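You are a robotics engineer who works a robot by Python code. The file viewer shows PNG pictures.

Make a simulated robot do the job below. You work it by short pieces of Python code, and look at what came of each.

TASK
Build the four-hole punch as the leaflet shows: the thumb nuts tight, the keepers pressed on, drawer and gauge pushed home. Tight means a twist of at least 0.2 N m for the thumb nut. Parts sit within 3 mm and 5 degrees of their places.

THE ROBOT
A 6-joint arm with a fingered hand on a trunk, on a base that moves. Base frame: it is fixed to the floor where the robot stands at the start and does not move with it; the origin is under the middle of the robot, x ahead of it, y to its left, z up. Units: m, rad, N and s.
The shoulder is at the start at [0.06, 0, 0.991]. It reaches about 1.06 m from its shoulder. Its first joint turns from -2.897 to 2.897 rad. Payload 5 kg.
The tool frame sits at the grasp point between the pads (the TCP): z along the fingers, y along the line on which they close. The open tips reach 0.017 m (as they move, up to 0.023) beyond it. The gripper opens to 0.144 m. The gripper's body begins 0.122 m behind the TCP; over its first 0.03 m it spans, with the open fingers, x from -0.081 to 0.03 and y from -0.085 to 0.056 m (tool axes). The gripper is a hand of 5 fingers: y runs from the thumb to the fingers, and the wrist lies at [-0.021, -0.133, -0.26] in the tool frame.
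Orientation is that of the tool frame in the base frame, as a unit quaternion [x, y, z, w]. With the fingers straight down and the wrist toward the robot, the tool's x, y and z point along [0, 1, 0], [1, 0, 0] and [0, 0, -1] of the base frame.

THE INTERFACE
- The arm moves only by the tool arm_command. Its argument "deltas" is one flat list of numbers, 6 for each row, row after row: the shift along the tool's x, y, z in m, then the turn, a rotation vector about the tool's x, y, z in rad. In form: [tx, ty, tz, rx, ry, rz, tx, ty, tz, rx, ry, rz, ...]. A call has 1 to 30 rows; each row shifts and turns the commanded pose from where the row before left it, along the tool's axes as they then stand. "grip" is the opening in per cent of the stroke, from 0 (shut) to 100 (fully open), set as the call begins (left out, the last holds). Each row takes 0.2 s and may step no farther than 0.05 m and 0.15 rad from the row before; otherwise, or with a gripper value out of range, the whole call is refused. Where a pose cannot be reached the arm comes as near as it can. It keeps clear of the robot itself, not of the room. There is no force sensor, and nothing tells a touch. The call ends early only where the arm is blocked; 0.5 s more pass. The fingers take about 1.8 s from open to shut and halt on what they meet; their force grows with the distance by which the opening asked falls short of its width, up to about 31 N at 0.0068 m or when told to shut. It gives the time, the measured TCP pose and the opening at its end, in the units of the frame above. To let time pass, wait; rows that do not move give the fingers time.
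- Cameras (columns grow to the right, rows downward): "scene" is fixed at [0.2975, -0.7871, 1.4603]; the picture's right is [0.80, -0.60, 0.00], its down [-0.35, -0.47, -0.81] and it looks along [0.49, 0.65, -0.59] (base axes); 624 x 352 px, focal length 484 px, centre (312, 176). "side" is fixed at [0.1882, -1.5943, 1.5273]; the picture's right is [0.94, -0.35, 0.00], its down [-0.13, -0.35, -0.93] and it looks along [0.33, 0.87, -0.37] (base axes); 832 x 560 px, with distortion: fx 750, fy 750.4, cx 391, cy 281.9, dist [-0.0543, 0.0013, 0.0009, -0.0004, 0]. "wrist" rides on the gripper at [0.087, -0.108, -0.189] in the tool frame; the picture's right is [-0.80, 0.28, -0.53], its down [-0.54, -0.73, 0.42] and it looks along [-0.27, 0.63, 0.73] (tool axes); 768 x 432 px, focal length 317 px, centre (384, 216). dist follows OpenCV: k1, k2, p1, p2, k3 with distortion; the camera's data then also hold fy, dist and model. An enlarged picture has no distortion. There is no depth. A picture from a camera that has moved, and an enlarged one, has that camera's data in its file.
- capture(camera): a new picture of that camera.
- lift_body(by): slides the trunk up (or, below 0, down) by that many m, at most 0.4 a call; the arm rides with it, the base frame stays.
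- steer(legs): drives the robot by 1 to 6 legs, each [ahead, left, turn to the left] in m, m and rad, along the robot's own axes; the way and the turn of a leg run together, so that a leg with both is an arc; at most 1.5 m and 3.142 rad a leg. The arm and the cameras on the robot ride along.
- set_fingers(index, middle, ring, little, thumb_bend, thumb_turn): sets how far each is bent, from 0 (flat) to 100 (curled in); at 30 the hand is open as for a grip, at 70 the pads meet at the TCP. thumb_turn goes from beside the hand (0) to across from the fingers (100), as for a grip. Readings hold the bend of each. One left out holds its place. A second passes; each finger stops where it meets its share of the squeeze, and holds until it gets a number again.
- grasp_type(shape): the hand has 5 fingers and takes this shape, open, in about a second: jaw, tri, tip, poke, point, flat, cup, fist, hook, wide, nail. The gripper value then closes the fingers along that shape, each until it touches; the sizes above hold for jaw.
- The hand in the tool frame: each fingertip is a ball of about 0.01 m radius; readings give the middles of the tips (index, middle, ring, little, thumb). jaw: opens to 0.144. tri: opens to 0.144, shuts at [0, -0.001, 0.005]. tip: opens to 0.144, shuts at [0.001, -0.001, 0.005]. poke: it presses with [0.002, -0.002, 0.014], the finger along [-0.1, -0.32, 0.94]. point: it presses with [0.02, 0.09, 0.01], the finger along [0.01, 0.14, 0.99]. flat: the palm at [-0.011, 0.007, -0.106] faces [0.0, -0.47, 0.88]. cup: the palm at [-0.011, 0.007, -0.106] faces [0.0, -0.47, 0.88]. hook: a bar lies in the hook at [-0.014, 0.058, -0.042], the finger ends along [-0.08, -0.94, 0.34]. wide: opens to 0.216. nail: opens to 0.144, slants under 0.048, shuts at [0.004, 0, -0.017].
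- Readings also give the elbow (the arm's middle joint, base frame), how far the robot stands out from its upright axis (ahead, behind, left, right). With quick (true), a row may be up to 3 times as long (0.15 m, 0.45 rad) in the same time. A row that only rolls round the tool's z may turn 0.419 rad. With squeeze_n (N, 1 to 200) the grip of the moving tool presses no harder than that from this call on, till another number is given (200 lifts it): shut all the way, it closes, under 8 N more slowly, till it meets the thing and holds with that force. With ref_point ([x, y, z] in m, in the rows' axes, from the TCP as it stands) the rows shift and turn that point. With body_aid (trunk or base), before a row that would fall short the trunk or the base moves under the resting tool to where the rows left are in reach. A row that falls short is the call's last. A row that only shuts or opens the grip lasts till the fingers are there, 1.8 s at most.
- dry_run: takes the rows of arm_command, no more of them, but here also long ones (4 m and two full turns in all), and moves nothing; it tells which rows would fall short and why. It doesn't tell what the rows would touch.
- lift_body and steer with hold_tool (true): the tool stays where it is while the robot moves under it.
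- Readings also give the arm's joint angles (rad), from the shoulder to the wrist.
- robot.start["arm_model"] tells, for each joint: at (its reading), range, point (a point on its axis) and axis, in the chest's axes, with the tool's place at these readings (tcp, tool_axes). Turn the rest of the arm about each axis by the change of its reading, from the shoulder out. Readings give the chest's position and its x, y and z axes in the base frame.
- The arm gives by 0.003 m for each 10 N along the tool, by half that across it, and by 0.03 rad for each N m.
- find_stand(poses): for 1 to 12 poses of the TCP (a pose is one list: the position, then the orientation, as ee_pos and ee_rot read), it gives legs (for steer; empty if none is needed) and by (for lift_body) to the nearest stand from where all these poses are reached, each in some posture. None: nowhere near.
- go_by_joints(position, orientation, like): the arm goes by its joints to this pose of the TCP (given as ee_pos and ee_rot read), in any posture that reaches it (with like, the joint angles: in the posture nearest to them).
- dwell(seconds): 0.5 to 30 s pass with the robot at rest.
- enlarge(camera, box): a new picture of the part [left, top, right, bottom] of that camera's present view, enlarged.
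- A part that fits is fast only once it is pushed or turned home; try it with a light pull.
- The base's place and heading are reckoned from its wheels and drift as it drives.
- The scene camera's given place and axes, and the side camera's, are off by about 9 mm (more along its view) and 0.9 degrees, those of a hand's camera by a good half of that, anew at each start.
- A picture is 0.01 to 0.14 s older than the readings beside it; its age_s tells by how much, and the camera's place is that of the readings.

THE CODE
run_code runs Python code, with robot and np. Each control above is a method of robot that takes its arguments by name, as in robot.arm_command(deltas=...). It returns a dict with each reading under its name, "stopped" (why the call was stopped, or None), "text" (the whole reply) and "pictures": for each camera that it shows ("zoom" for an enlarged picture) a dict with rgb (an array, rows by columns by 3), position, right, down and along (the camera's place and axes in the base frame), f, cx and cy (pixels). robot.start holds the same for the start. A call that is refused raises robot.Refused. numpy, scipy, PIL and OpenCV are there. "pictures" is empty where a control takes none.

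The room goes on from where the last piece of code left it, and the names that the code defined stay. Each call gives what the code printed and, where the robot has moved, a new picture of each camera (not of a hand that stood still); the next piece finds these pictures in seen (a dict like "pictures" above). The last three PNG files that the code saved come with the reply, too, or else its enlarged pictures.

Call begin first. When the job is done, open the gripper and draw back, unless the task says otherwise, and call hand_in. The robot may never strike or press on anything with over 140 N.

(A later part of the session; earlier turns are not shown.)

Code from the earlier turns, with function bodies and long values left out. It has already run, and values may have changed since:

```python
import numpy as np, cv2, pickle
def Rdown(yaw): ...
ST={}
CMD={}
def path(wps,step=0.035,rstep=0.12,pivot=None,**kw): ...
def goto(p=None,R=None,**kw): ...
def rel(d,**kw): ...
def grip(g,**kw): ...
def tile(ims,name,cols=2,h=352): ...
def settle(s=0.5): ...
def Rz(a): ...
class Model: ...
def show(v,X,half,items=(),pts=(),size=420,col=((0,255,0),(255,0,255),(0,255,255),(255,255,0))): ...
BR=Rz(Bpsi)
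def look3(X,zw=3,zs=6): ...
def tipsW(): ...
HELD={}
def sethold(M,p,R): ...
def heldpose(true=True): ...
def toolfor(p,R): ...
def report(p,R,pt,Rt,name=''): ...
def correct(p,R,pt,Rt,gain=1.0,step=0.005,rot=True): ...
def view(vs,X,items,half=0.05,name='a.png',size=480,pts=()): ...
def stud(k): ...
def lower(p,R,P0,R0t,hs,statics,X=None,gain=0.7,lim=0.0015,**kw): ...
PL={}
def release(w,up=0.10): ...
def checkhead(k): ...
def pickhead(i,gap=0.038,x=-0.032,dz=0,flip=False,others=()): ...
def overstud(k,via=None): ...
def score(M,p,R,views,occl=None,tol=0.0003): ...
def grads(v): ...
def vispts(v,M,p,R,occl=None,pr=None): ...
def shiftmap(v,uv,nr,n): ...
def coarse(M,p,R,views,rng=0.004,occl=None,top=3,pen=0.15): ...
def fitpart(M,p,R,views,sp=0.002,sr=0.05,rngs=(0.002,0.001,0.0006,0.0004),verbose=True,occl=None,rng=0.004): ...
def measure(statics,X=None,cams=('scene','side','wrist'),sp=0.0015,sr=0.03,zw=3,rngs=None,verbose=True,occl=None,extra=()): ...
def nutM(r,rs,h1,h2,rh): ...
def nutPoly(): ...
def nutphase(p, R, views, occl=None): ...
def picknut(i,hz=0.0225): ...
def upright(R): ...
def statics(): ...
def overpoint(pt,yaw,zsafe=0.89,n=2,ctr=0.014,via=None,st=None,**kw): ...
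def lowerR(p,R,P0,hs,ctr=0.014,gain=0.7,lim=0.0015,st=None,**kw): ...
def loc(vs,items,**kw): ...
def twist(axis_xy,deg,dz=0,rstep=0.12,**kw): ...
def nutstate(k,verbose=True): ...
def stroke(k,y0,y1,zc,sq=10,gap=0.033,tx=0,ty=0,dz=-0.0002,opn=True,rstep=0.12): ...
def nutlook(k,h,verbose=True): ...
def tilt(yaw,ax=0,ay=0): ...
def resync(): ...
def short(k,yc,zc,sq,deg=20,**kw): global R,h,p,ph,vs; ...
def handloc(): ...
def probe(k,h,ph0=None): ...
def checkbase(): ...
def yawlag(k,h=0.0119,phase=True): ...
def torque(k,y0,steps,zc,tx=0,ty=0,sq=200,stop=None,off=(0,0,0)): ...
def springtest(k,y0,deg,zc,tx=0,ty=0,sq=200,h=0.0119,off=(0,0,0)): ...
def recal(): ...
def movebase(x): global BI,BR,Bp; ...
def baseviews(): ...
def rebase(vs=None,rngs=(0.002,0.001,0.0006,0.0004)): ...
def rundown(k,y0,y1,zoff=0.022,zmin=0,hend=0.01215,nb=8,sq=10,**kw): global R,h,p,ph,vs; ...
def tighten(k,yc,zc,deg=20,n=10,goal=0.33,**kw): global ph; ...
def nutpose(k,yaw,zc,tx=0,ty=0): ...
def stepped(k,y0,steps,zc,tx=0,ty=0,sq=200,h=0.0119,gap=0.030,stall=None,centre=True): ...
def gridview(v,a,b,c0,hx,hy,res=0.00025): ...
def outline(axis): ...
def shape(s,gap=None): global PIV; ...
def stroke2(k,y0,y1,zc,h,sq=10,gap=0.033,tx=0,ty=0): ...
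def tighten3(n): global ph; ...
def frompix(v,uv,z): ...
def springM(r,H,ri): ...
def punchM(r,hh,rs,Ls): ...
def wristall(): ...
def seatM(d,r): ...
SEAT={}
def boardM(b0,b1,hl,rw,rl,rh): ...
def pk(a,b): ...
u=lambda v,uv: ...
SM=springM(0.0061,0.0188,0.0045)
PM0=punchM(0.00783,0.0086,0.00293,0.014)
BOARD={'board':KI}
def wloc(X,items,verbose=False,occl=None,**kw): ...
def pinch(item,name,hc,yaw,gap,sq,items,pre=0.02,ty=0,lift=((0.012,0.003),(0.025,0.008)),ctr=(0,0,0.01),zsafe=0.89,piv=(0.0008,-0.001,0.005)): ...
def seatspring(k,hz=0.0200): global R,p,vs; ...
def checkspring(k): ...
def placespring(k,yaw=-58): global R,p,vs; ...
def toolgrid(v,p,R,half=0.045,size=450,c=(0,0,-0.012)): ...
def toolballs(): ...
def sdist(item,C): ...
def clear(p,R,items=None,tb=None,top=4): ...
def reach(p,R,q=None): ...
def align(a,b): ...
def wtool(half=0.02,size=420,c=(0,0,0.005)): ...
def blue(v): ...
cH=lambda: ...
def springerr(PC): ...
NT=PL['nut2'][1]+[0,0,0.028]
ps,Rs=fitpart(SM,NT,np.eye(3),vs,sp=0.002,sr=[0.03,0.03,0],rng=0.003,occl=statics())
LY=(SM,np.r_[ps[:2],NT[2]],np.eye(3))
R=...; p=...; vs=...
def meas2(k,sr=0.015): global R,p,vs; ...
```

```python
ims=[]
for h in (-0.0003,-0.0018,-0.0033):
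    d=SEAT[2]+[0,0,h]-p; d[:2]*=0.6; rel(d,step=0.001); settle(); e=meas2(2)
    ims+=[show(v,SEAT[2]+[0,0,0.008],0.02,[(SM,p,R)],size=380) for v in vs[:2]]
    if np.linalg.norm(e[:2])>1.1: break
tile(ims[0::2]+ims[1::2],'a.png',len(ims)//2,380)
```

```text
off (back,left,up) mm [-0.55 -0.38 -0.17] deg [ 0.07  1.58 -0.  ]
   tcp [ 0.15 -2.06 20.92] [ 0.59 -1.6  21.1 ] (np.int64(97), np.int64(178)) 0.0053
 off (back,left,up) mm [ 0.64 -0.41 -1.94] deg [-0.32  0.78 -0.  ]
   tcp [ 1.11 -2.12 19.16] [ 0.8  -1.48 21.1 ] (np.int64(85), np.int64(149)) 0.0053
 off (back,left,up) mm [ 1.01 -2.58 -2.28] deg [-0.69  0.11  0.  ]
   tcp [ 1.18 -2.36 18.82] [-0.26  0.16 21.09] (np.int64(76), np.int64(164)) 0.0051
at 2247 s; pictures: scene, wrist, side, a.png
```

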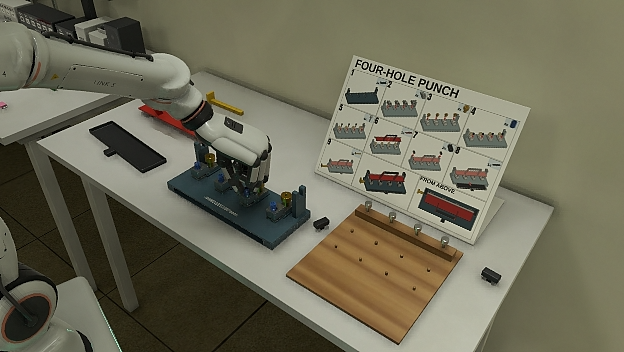

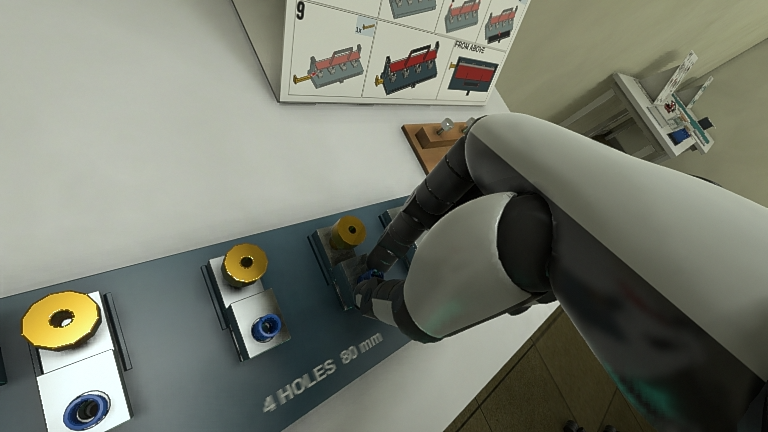

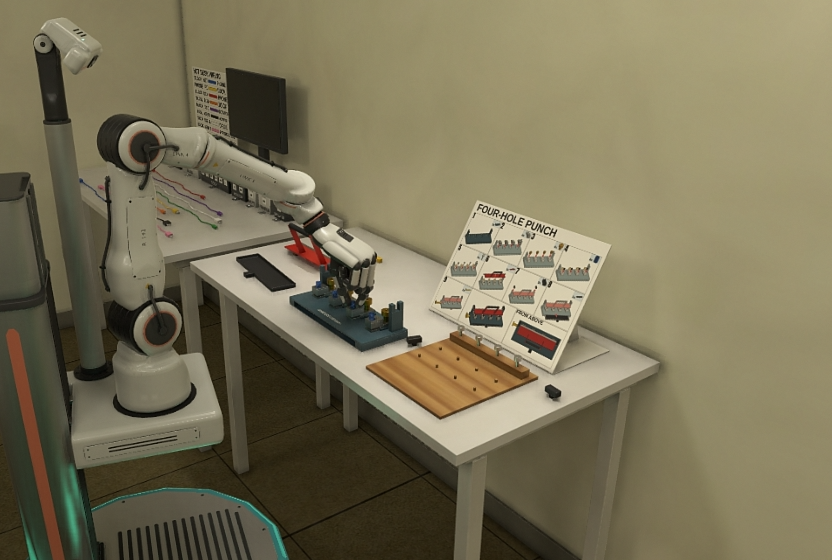

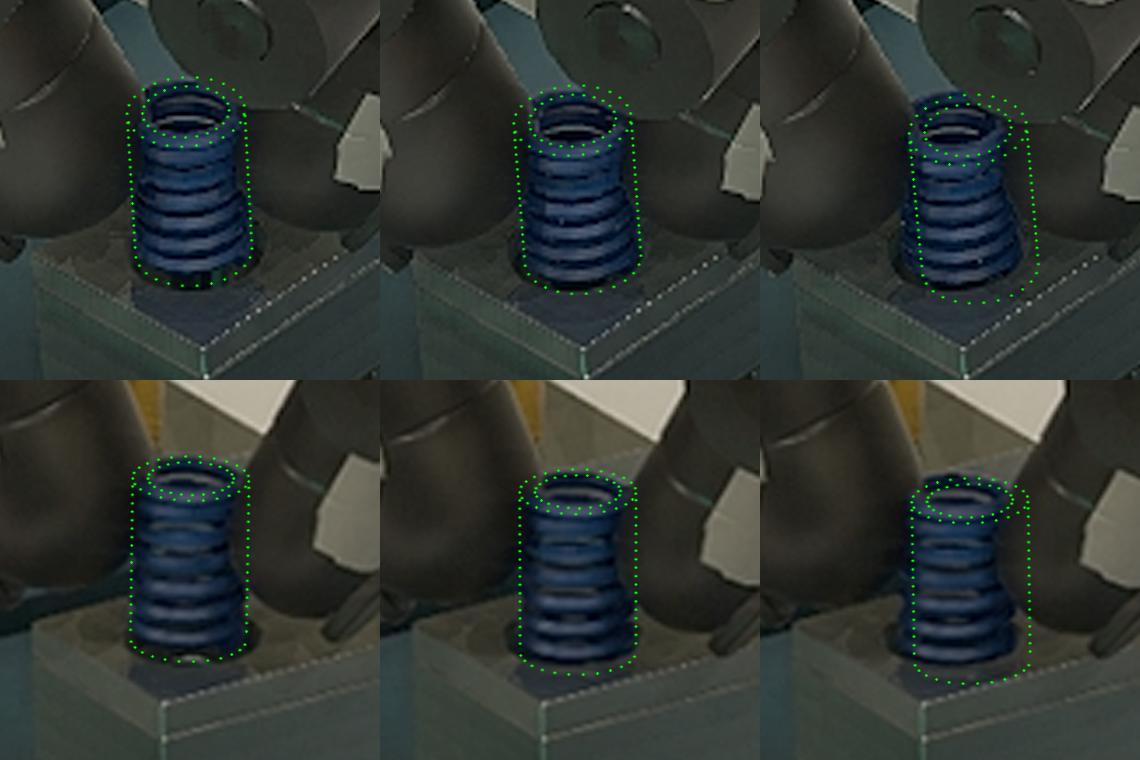

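```python
rel(BR@np.array([-0.0003,0.0002,-0.0013]),step=0.001)
ex=wloc(SEAT[2],statics()); print((ST['tp']-SEAT[2])@BR*1000)
vs=look3(SEAT[2]+[0,0,0.008]); ims=[show(v,SEAT[2]+[0,0,0.008],0.02,[],size=450) for v in vs]
grip(0.0125/0.144*100); settle(); grip(0.022/0.144*100); settle(); rel([0,0,0.028],step=0.006); vs0,p,R=checkspring(2)
tile(ims+[show(v,SEAT[2]+[0,0,0.008],0.02,[(SM,p,R)],size=450) for v in vs0],'a.png',3,450)
```

```text
[ 0.815  -1.8745 18.8357]
spring2 off (back,left,up) mm [-0.2   0.18 -3.87] deg [-1.02 -0.01  0.  ]
at 2253 s; pictures: scene, wrist, side, a.png
```

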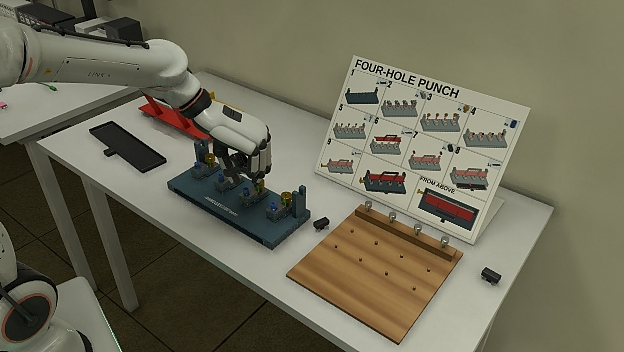

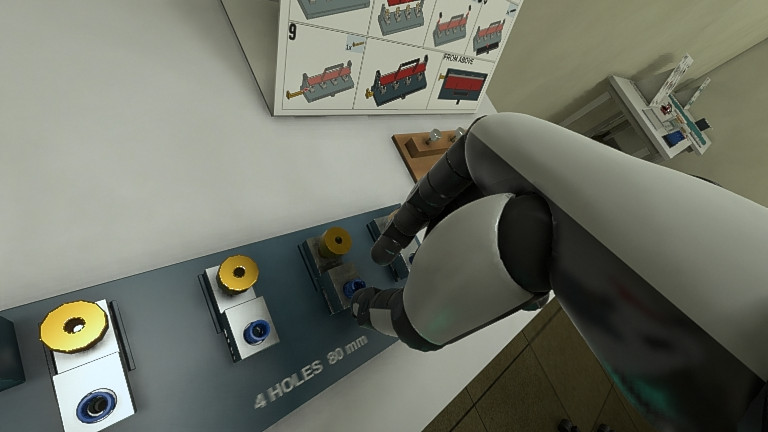

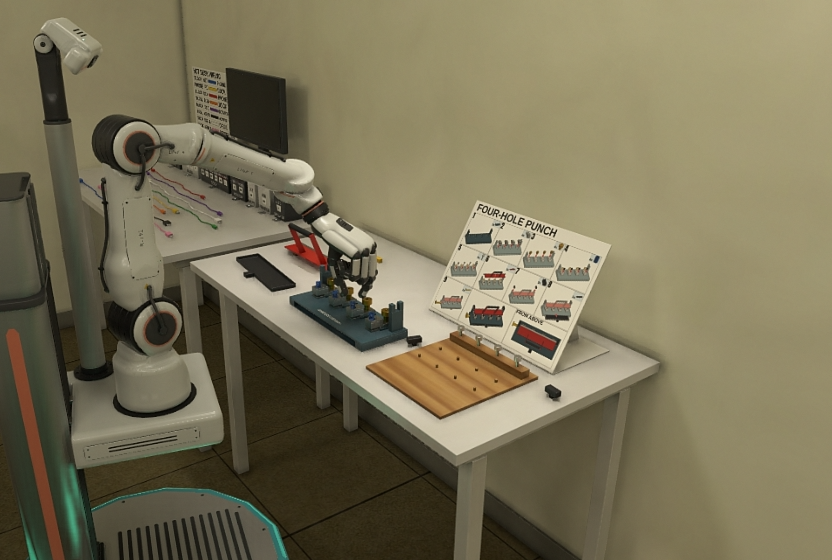

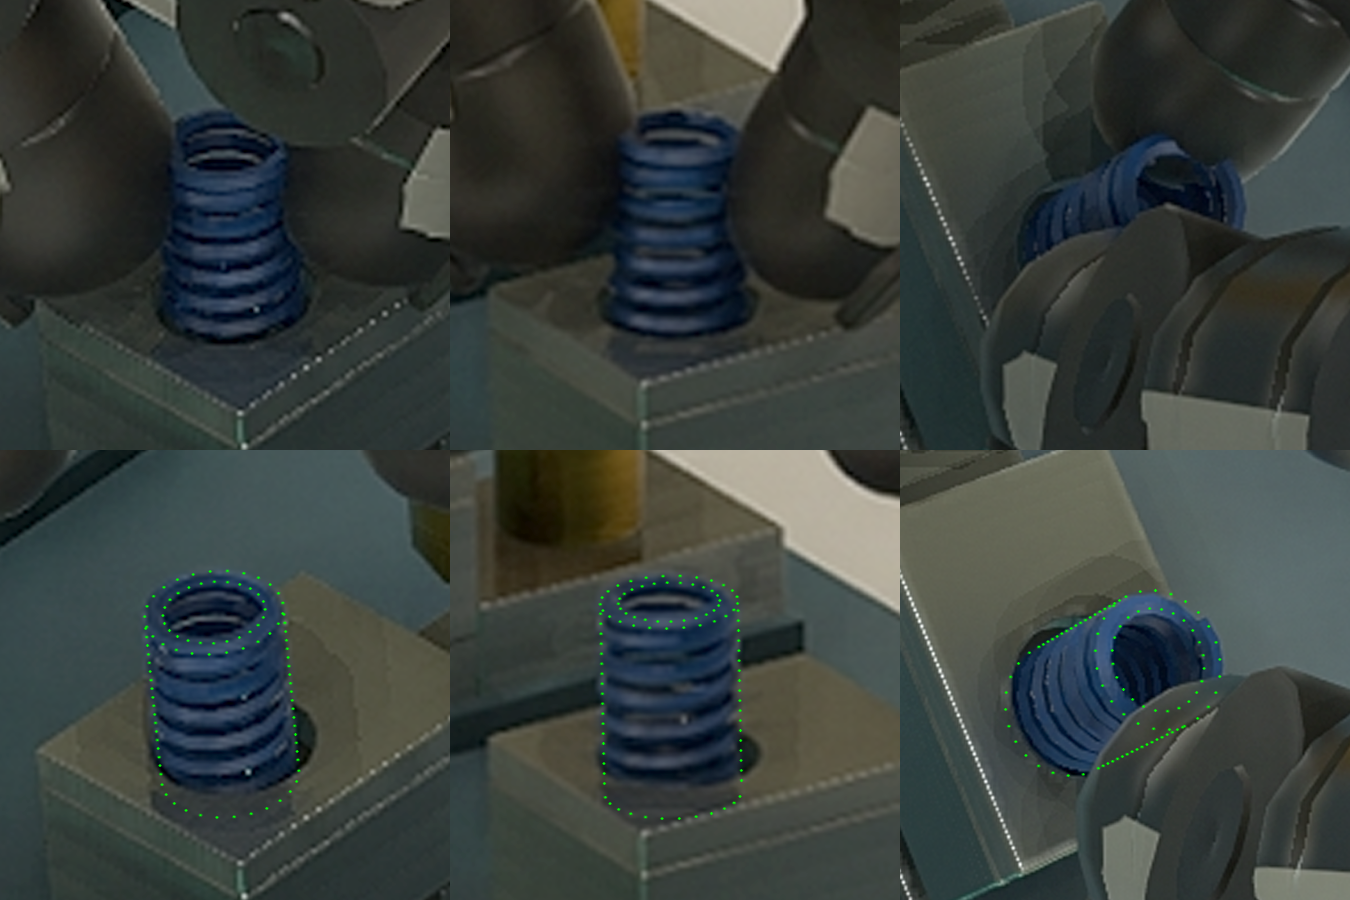

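```python
print(PM0.y,PM0.c,BOARD['p0'][1],BOARD['p0'][2][:,2])
for i in range(4): print(BOARD['p%d'%i][1],BOARD['p%d'%i][2][:,2], reach(BOARD['p%d'%i][1],Rdown(np.radians(-15)))[1:])
rel([0,0,0.06]); 
P=BOARD['p0'][1]
goto(np.r_[P[:2]+[0.0,-0.02],0.905],-15); goto(np.r_[P[:2]+[0,-0.02],0.85])
ex=wloc(P,list(BOARD.values()),verbose=True); vs=look3(P,zw=5); vs[2]['d']=ex[0]['d']
view(vs,P-[0,0,0.01],[BOARD['p0'],BOARD['board']],0.03,size=450)
```

```text
[(array([ 0.    ,  0.    , -0.0086]), array([0., 0., 0.]), 0.00783), (array([ 0.    ,  0.    , -0.0226]), array([ 0.    ,  0.    , -0.0086]), 0.00293)] [(array([ 0.    ,  0.    , -0.0086]), 0.00783, array([-0., -0., -1.]), True), (array([0., 0., 0.]), 0.00783, array([0., 0., 1.]), True)] [ 0.8865 -0.2152  0.7986] [0. 0. 1.]
[ 0.8865 -0.2152  0.7986] [0. 0. 1.] (np.float64(1.2280748708314273e-07), np.float64(0.06691238626429033))
[ 0.9027 -0.273   0.7987] [0. 0. 1.] (np.float64(7.859624591241619e-06), np.float64(0.07036950781912427))
[ 0.9188 -0.3309  0.7988] [0. 0. 1.] (np.float64(1.861911019176089e-06), np.float64(0.07724384107028134))
[ 0.935  -0.3886  0.7988] [0. 0. 1.] (np.float64(4.146918983557496e-07), np.float64(0.0857332604900483))
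 loc d [-0.5  -0.56  0.58] [ 0.09 -0.12 -0.06] 259/311
at 2258 s; pictures: scene, wrist, side, a.png
```

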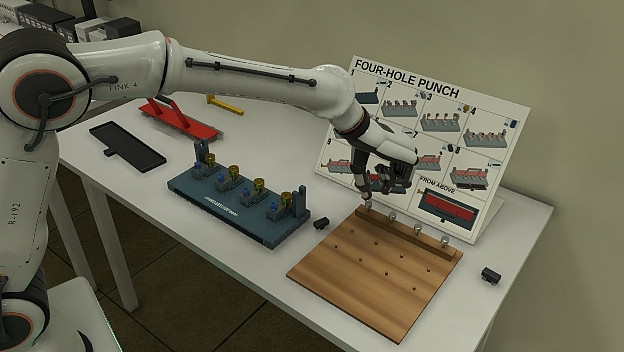

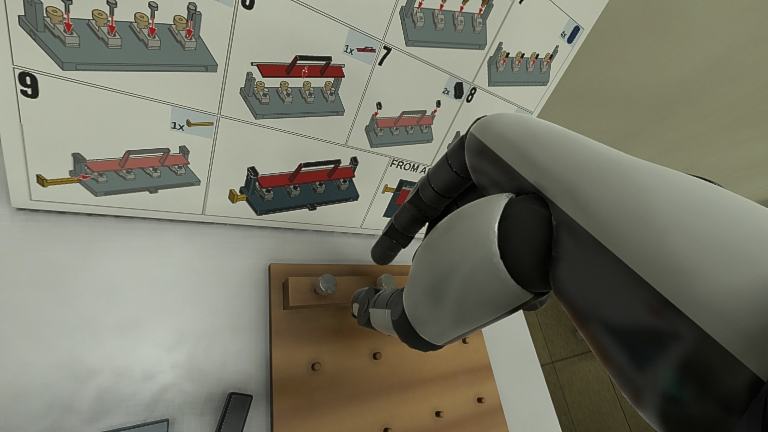

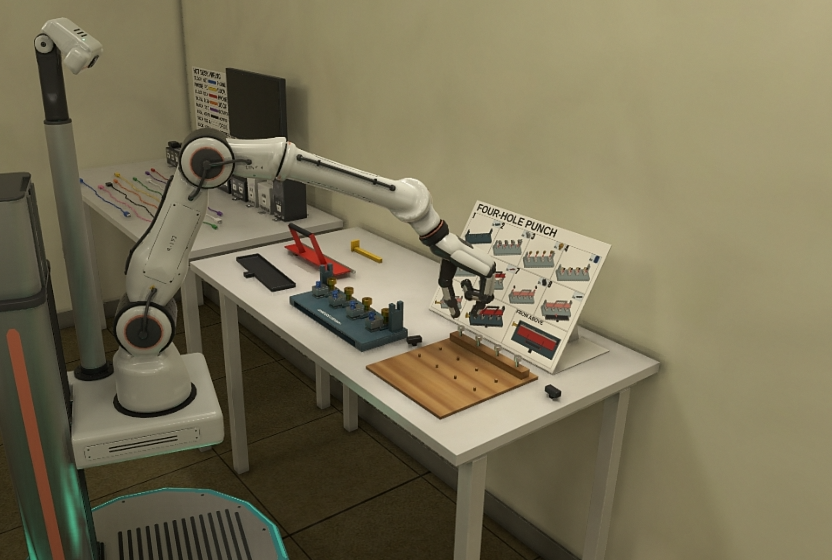

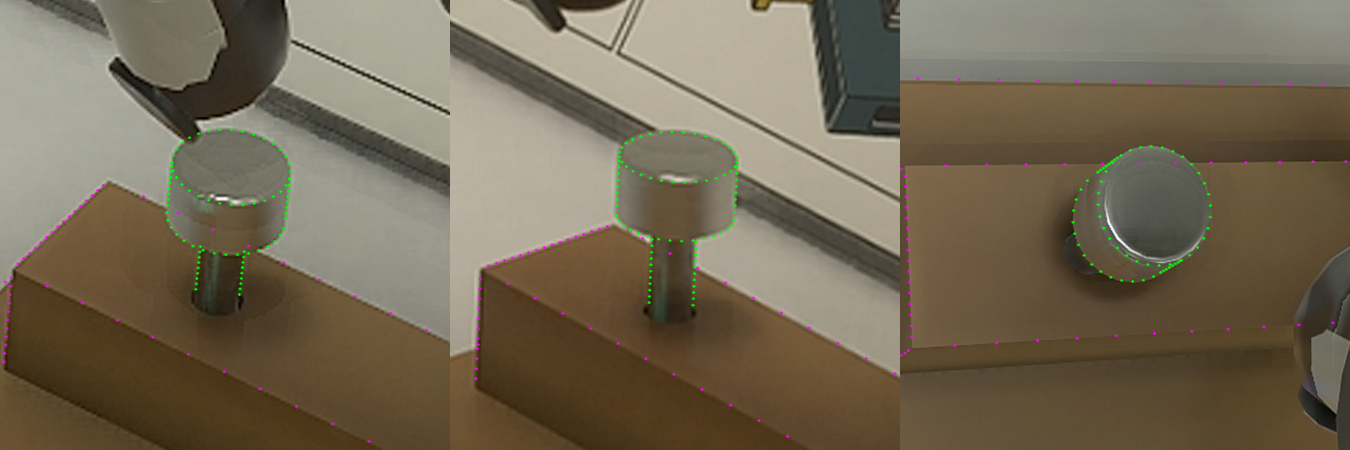

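```python
def punchM(L=0.041): return Model().cyl((0,0,-0.0086),(0,0,0),0.00783).cyl((0,0,-L),(0,0,-0.0086),0.00293,caps=(1,0))
PMF=punchM()
it=BOARD['p0']
vs,p,R=pinch(it,'p0',-0.0045,-15,0.026,5,list(BOARD.values()),pre=0.016,lift=((0.021,0.003),(0.008,0.004)),zsafe=0.85,ctr=(0,0,-0.018),piv=(0.0009,-0.001,0.005))
BOARD.pop('p0')
print((tipsW()[[0,4]]+ST['tp']-ST['p']-p)@ST['tR']*1000)
tile([show(v,p+[0,0,-0.02],0.03,[(PMF,p,R)],size=450) for v in vs],'a.png',3,450)
```

```text
corr [  0.6  -0.6 -12.3]
at [-0.3 -0.1  1.4]
at [0.6 0.  0.2]
w 0.0112 bend [66.0, 99.0, 100.0, 100.0, 67.0, 100.0] idx [0.0014, 0.0159, 0.006] mid [-0.0123, -0.0057, -0.0789] th [-0.0007, -0.0157, 0.0042]
held [0.5 0.7 0.9] [ 0.0527 -0.019   0.9984] (np.int64(128), np.int64(164))
w 0.0112 bend [66.0, 100.0, 100.0, 100.0, 67.0, 100.0] idx [0.0014, 0.0159, 0.006] mid [-0.0128, -0.0034, -0.081] th [-0.0007, -0.0157, 0.0042]
[[  0.8447  15.2233   5.0749]
 [ -1.216  -16.3779   3.2511]]
at 2269 s; pictures: scene, wrist, side, a.png
```

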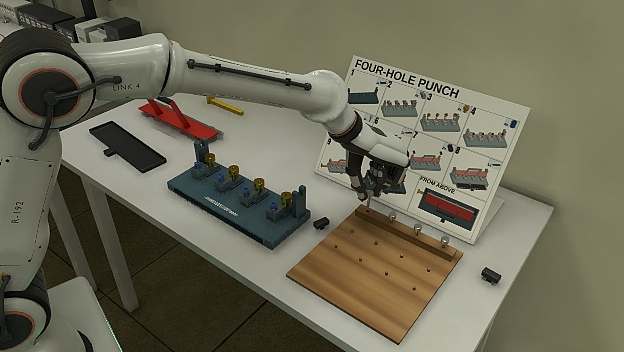

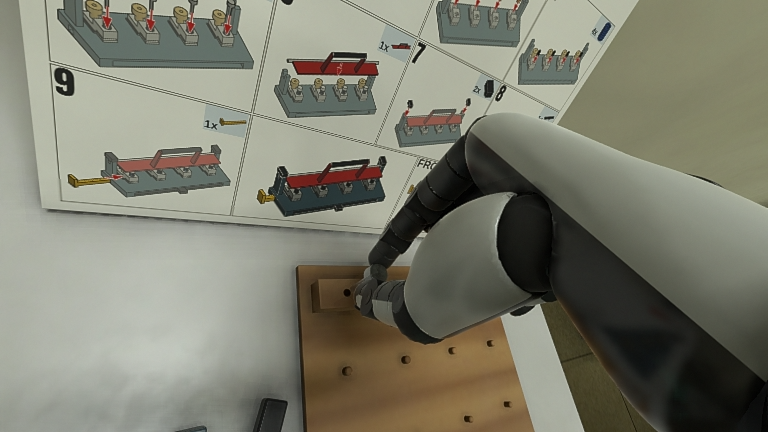

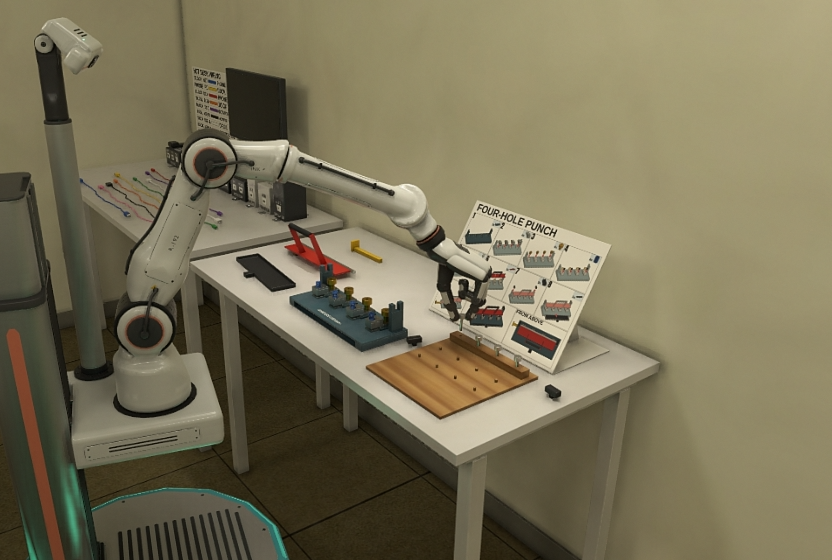

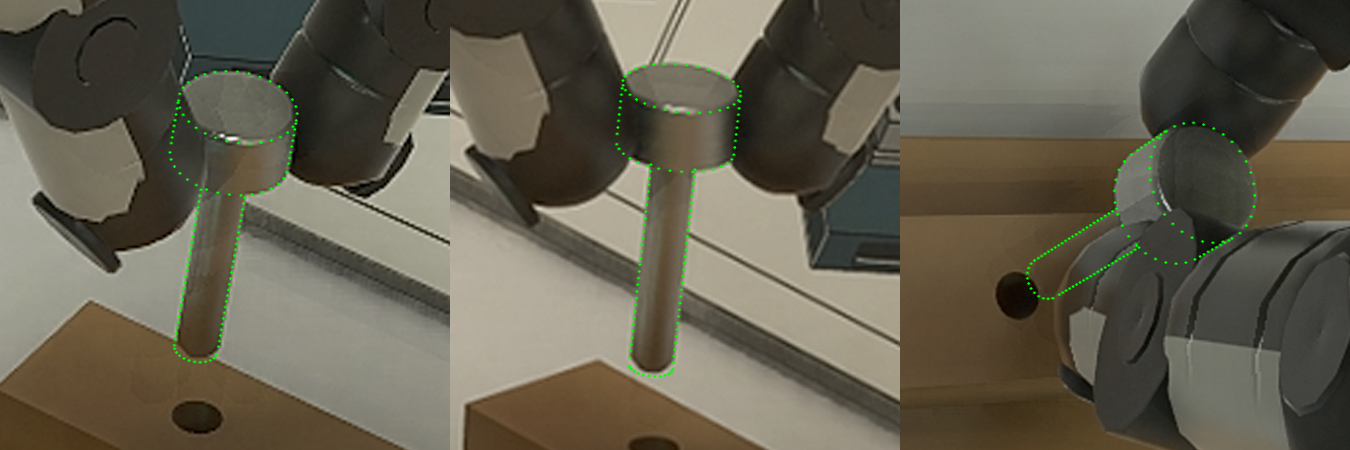

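```python
PTM=Model().cyl((0,0,0.0324),(0,0,0.041),0.00783).cyl((0,0,0.001),(0,0,0.0324),0.00293,caps=(0,0))
def totip():
    global p,R
    p,R=heldpose(); sethold(PTM,p-R[:,2]*0.041,R)
totip()
def measP(k,h,sr=0.02,sp=0.001):
    global vs,p,R
    vs,p,R=measure(statics(),X=SEAT[k]+[0,0,h+0.02],sp=sp,sr=sr,verbose=False); e,a=report(p,R,SEAT[k],upright(R)); print('   held',(HELD['p']*1000).round(2),'%d/%d'%ST['score'],ST['r']['gripper_width']); return e,a
def overP(k,yaw=-20):
    global vs,p,R
    pt=SEAT[k]+[0,0,0.024]; Rp=upright(Rdown(np.radians(yaw))@HELD['R']); tp,tR=toolfor(pt,Rp)
    path([(np.r_[CMD['p'][:2],0.905],None),(np.r_[tp[:2],0.905],tR)],step=0.025); goto(tp,step=0.012); settle()
    measP(k,0.024,sr=0.04,sp=0.002)
    for it in range(4):
        assert ST['score'][0]>0.45*ST['score'][1] and ST['r']['gripper_width']>0.007
        correct(p,R,SEAT[k]+[0,0,0.0185],upright(R),gain=0.8,step=0.003); e,a=measP(k,0.018)
        if np.linalg.norm(e[:2])<0.6 and np.linalg.norm(a[:2])<0.7: break
    return [show(v,SEAT[k]+[0,0,0.025],0.04,[(PTM,p,R),PL['spring%d'%k]],size=450) for v in vs]
for k in range(4): print(k,(PL['spring%d'%k][1]+PL['spring%d'%k][2][:,2]*0.02-SEAT[k])@BR*1000)
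tile(overP(0),'a.png',3,450)
```

```text
0 [ 0.4607  0.6855 14.7787]
1 [ 0.16    0.9494 16.5537]
2 [-0.2045  0.5326 16.1252]
3 [-0.9773  1.0103 15.6128]
 off (back,left,up) mm [-2.22 -0.66 23.4 ] deg [-0.84  1.05  0.  ]
   held [ 0.29 -1.8  41.05] 212/255 0.0111
 off (back,left,up) mm [ 0.25  0.23 19.07] deg [ 0.35 -0.16  0.  ]
   held [ 0.74 -1.83 41.1 ] 212/252 0.0111
at 2277 s; pictures: scene, wrist, side, a.png
```

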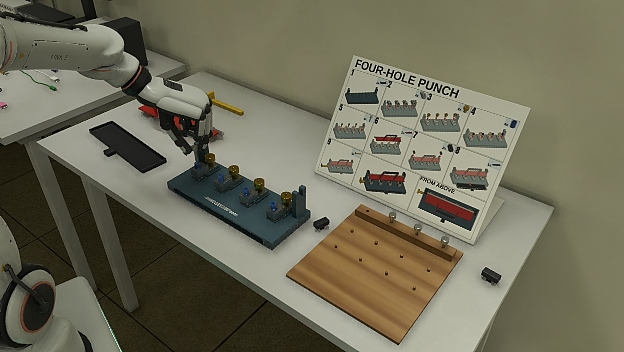

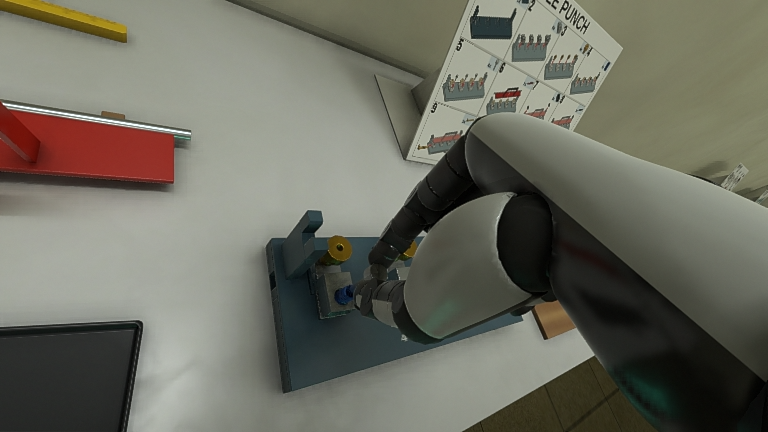

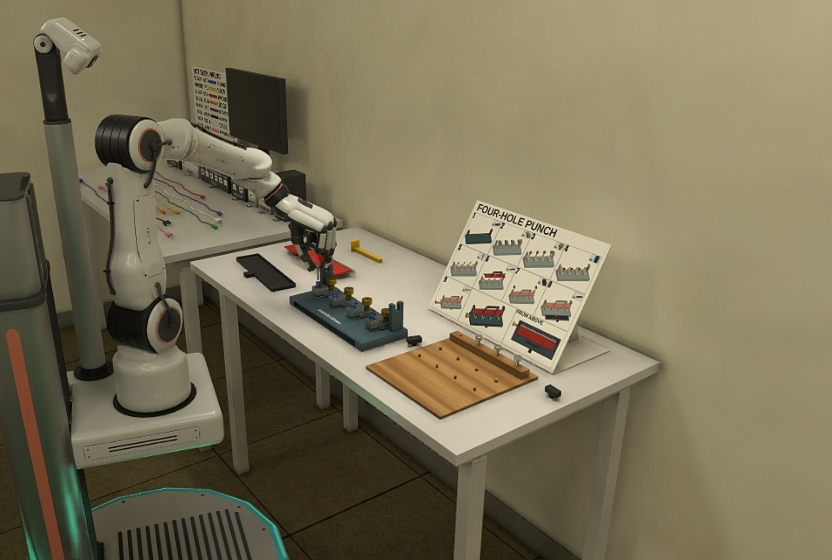

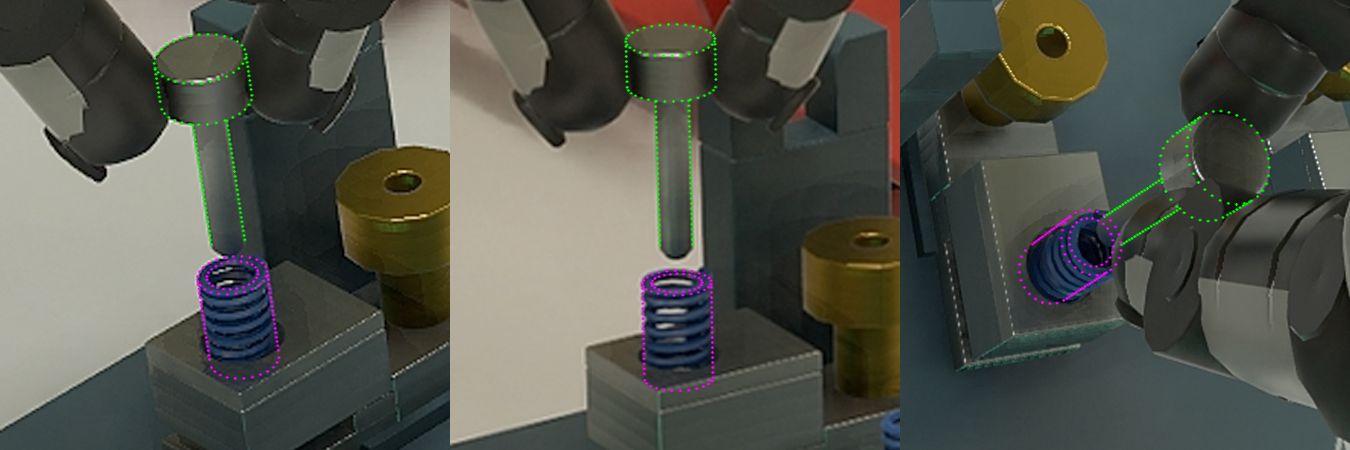

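```python
def downP(k,hs=(0.0135,0.006,-0.0015,-0.0055,-0.010,-0.0148)):
    z0=HELD['p'][2]; ok=True
    for h in hs:
        d=SEAT[k]+[0,0,h]-p; d[:2]*=0.7; rel(d,step=0.0025); settle(); e,a=measP(k,h,sr=0.015,sp=0.0008)
        if z0-HELD['p'][2]>0.0012 or np.linalg.norm(a[:2])>3 or np.linalg.norm(e[:2])>1.6 or ST['score'][0]<0.4*ST['score'][1]: print('STOP'); ok=False; break
    return ok,[show(v,SEAT[k]+[0,0,0.015],0.03,[(PTM,p,R),PL['spring%d'%k]],size=450) for v in vs]
print(clear(ST['tp']-[0,0,0.035],ST['tR']))
ok,ims=downP(0); tile(ims,'a.png',3,450)
```

```text
[(0.3, 'spring0', (1, 16, 6)), (6.2, 'nut0', (1, 16, 6)), (8.6, 'head0', (1, 16, 6)), (22.0, 'base', (1, 16, 6))]
 off (back,left,up) mm [ 0.43 -0.08 13.94] deg [ 0.41 -0.25 -0.  ]
   held [ 0.79 -1.8  41.11] 210/253 0.0111
 off (back,left,up) mm [-0.23  0.7   5.81] deg [ 0.62 -0.28 -0.  ]
   held [ 0.82 -1.75 41.23] 184/216 0.0111
 off (back,left,up) mm [-0.17  0.1  -1.69] deg [ 0.71 -0.2  -0.  ]
   held [ 0.89 -1.83 41.18] 149/175 0.0111
 off (back,left,up) mm [-0.4   0.22 -5.11] deg [ 0.83 -0.1  -0.  ]
   held [ 0.92 -1.9  41.2 ] 136/160 0.0111
 off (back,left,up) mm [ -0.06  -0.07 -10.41] deg [ 0.88 -0.13 -0.  ]
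   held [ 0.93 -1.91 41.26] 101/129 0.0111
 off (back,left,up) mm [ -0.     0.37 -14.97] deg [ 0.67 -0.28 -0.  ]
   held [ 0.88 -1.74 41.25] 90/117 0.011
at 2286 s; pictures: scene, wrist, side, a.png
```

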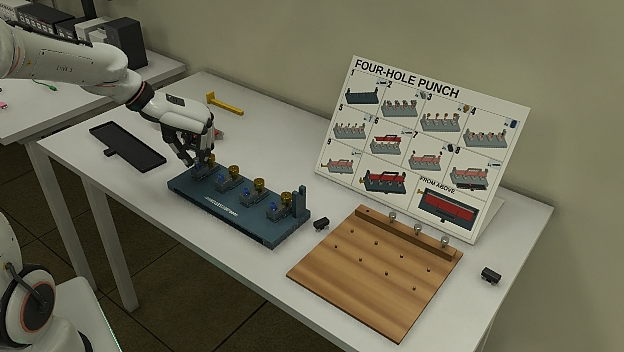

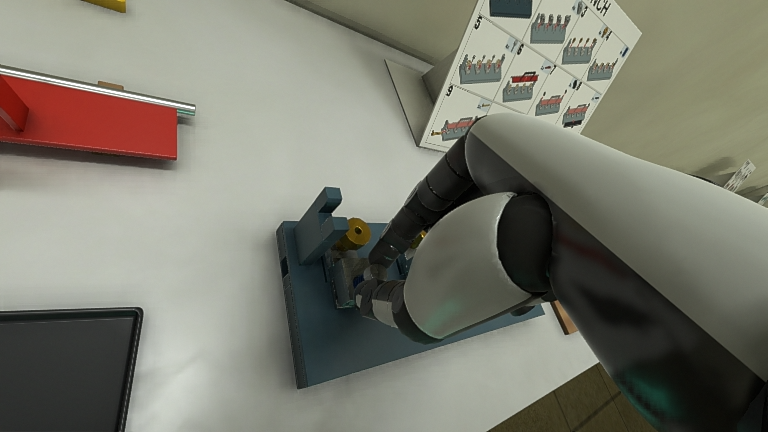

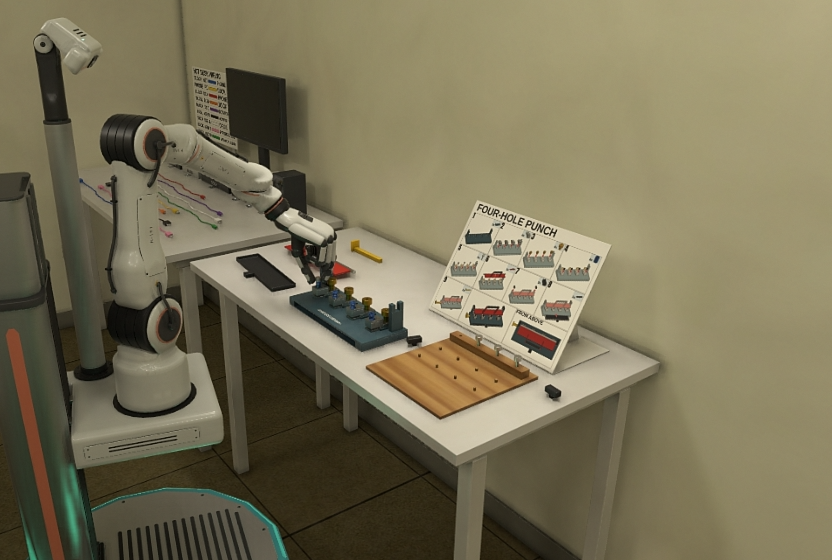

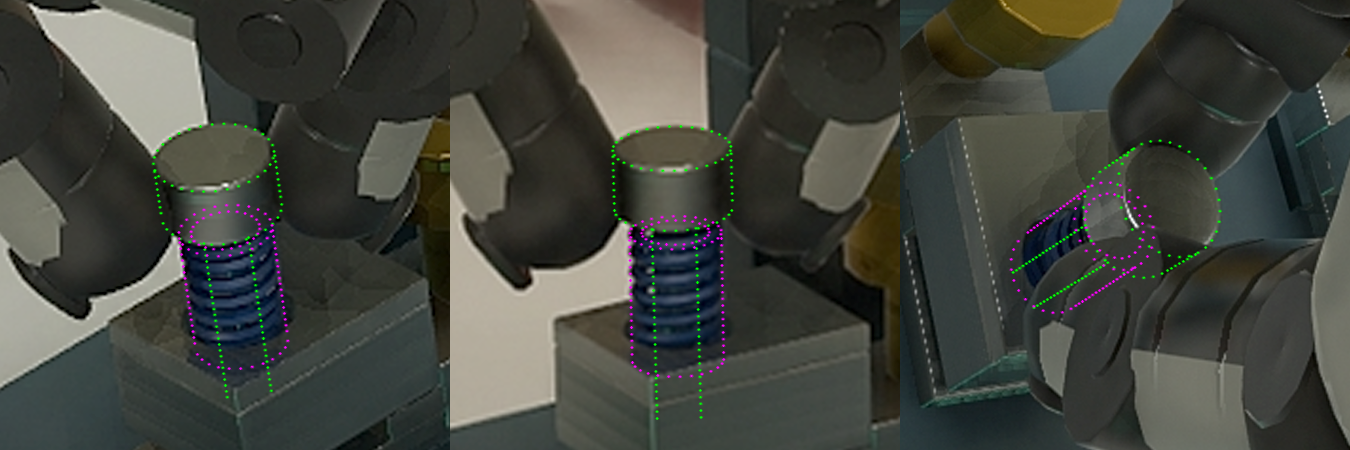

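```python
def freeP(k):
    rel([0,0,-0.001],step=0.001); grip(0.026/0.144*100); settle(); rel([0,0,0.024],step=0.006)
    X=SEAT[k]+[0,0,0.015]; ex=wloc(X,statics()); vs=look3(X,zw=4); vs[2]['d']=ex[0]['d']
    p_,R_=fitpart(PTM,SEAT[k]-[0,0,0.0168],np.eye(3),vs,sp=0.001,sr=[0.02,0.02,0],rng=0.002,occl=statics(),verbose=False)
    print('punch%d top'%k,((p_+R_[:,2]*0.041-SEAT[k])@BR*1000).round(2),(R_[:,2]@BR).round(3),'%d/%d'%ST['score']); PL['punch%d'%k]=(PTM,p_,R_)
    return [show(v,X,0.03,[(PTM,p_,R_)],size=450) for v in vs]
def getP(i,yaw=-15):
    global vs,p,R
    it=BOARD['p%d'%i]
    vs,p,R=pinch(it,'p',-0.0045,yaw,0.026,5,list(BOARD.values()),pre=0.016,lift=((0.021,0.003),(0.008,0.004)),zsafe=0.875,ctr=(0,0,-0.018),piv=(0.0009,-0.001,0.005))
    BOARD.pop('p%d'%i); T=(tipsW()[[0,4]]+ST['tp']-ST['p']-p)@ST['tR']*1000; print('tips-top',T.mean(0).round(1))
    assert ST['r']['gripper_width']>0.007 and abs(T.mean(0)[0])<1.6 and 2.5<T.mean(0)[2]<6.5
    totip()
ims=freeP(0); tile(ims,'a.png',3,450)
getP(1); tile(ims+overP(1),'a.png',3,450)
```

```text
punch0 top [-0.17 -0.18 24.63] [-0.002 -0.005  1.   ] 138/165
corr [ -0.5  -1.3 -12.4]
at [0.1 0.3 1.6]
at [-0.3  0.1 -0.4]
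w 0.0123 bend [66.0, 99.0, 100.0, 100.0, 66.0, 100.0] idx [0.0008, 0.015, 0.0055] mid [-0.0115, -0.0053, -0.0788] th [0.0003, -0.0176, 0.0035]
held [ 1.1 -0.5 -0.2] [ 0.0263 -0.0162  0.9995] (np.int64(129), np.int64(166))
w 0.0123 bend [66.0, 99.0, 100.0, 100.0, 66.0, 100.0] idx [0.0008, 0.015, 0.0055] mid [-0.0124, -0.0042, -0.08] th [0.0004, -0.0166, 0.0043]
tips-top [-0.5 -0.3  5.1]
 off (back,left,up) mm [-0.6  -0.45 22.41] deg [-1.36 -0.47 -0.  ]
   held [ 1.41 -1.28 40.06] 199/271 0.0114
 off (back,left,up) mm [-0.24 -0.54 18.8 ] deg [-0.01 -0.29 -0.  ]
   held [ 1.63 -1.28 40.09] 194/265 0.0114
at 2313 s; pictures: scene, wrist, side, a.png
```

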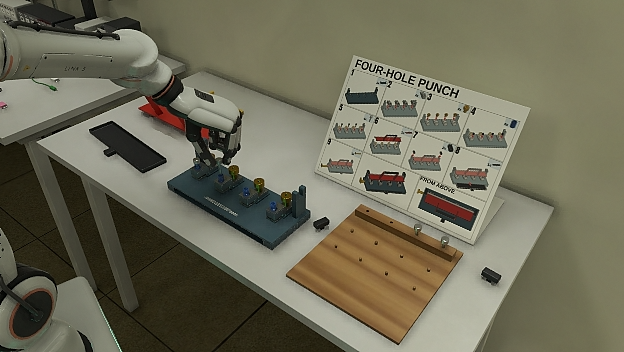

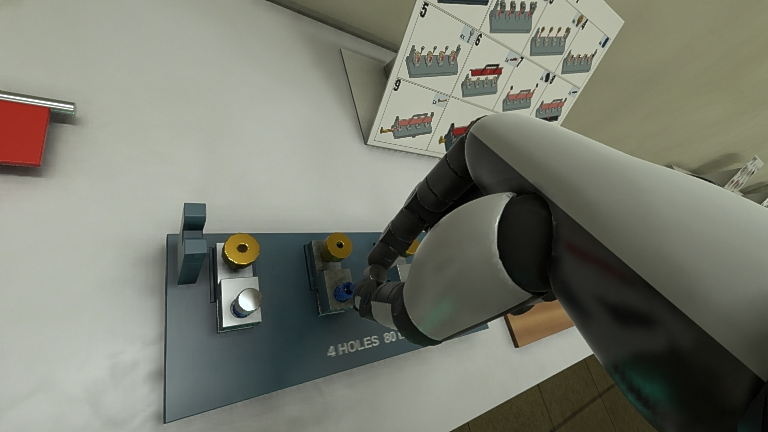

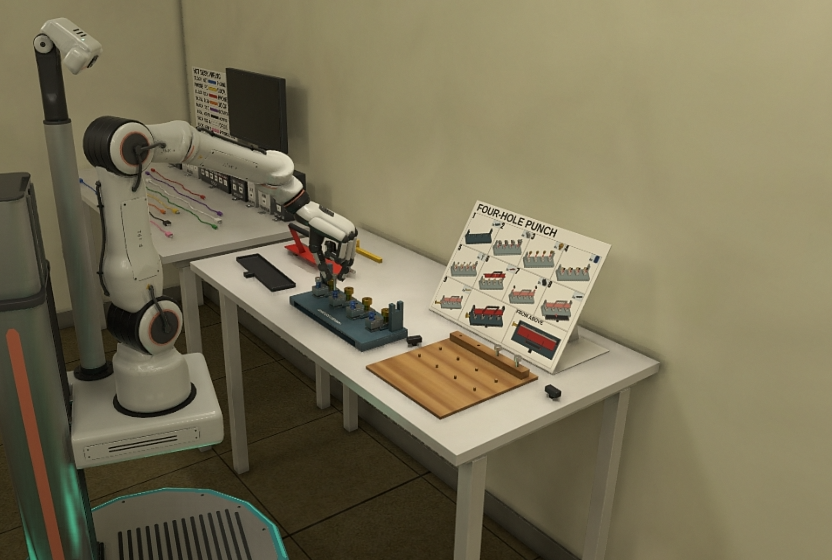

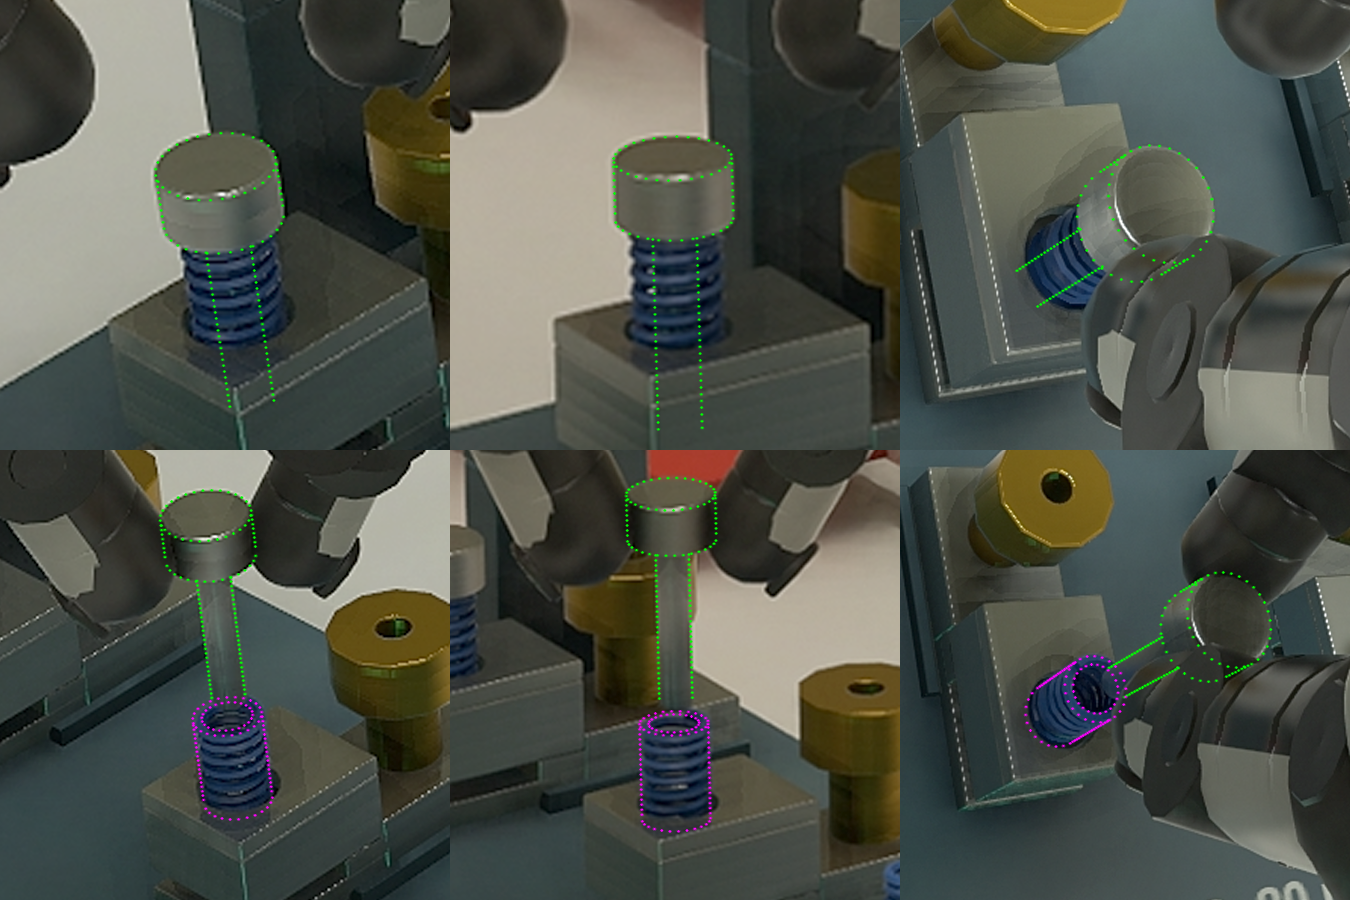

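```python
def preP(k):
    c=(PL['spring%d'%k][1]+PL['spring%d'%k][2][:,2]*0.02+SEAT[k])/2
    for it in range(3):
        d=c-p; d[2]=0
        if np.linalg.norm(d)<0.0005: break
        rel(d*0.8,step=0.002); settle(); measP(k,0.018,sr=0.015,sp=0.0008)
    d=c-p; d[:2]*=0.5; d[2]=SEAT[k][2]+0.0135-p[2]; z0=HELD['p'][2]; rel(d,step=0.002); settle(); e,a=measP(k,0.0135,sr=0.015,sp=0.0008)
    assert z0-HELD['p'][2]<0.001 and np.linalg.norm(a[:2])<2.5
preP(1); ok,ims=downP(1,hs=(0.006,-0.0015,-0.0055,-0.010,-0.0148))
if ok: ims+=freeP(1)
tile(ims,'a.png',3,450)
```

```text
off (back,left,up) mm [ 0.33  0.05 19.13] deg [-0.02 -0.26  0.  ]
   held [ 1.61 -1.27 40.08] 192/265 0.0114
 off (back,left,up) mm [ 0.03  0.92 13.56] deg [-0.21 -0.65 -0.  ]
   held [ 1.64 -1.18 40.08] 200/264 0.0114
 off (back,left,up) mm [-0.17  0.57  6.  ] deg [-0.05 -0.49  0.  ]
   held [ 1.68 -1.24 40.05] 166/224 0.0114
 off (back,left,up) mm [ 0.33  0.47 -1.45] deg [-0.1  -0.49 -0.  ]
   held [ 1.73 -1.22 40.12] 142/200 0.0114
 off (back,left,up) mm [ 0.17  0.21 -5.86] deg [ 0.08 -0.44  0.  ]
   held [ 1.75 -1.27 40.09] 122/159 0.0114
 off (back,left,up) mm [  0.09  -0.35 -10.06] deg [ 0.36  0.01 -0.  ]
   held [ 1.71 -1.53 40.14] 108/150 0.0114
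 off (back,left,up) mm [  0.1   -0.58 -15.58] deg [ 1.07  0.19 -0.  ]
   held [ 1.82 -1.05 40.42] 95/117 0.0104
punch1 top [ 0.44 -0.55 24.81] [ 0.002 -0.005  1.   ] 142/170
at 2327 s; pictures: scene, wrist, side, a.png
```

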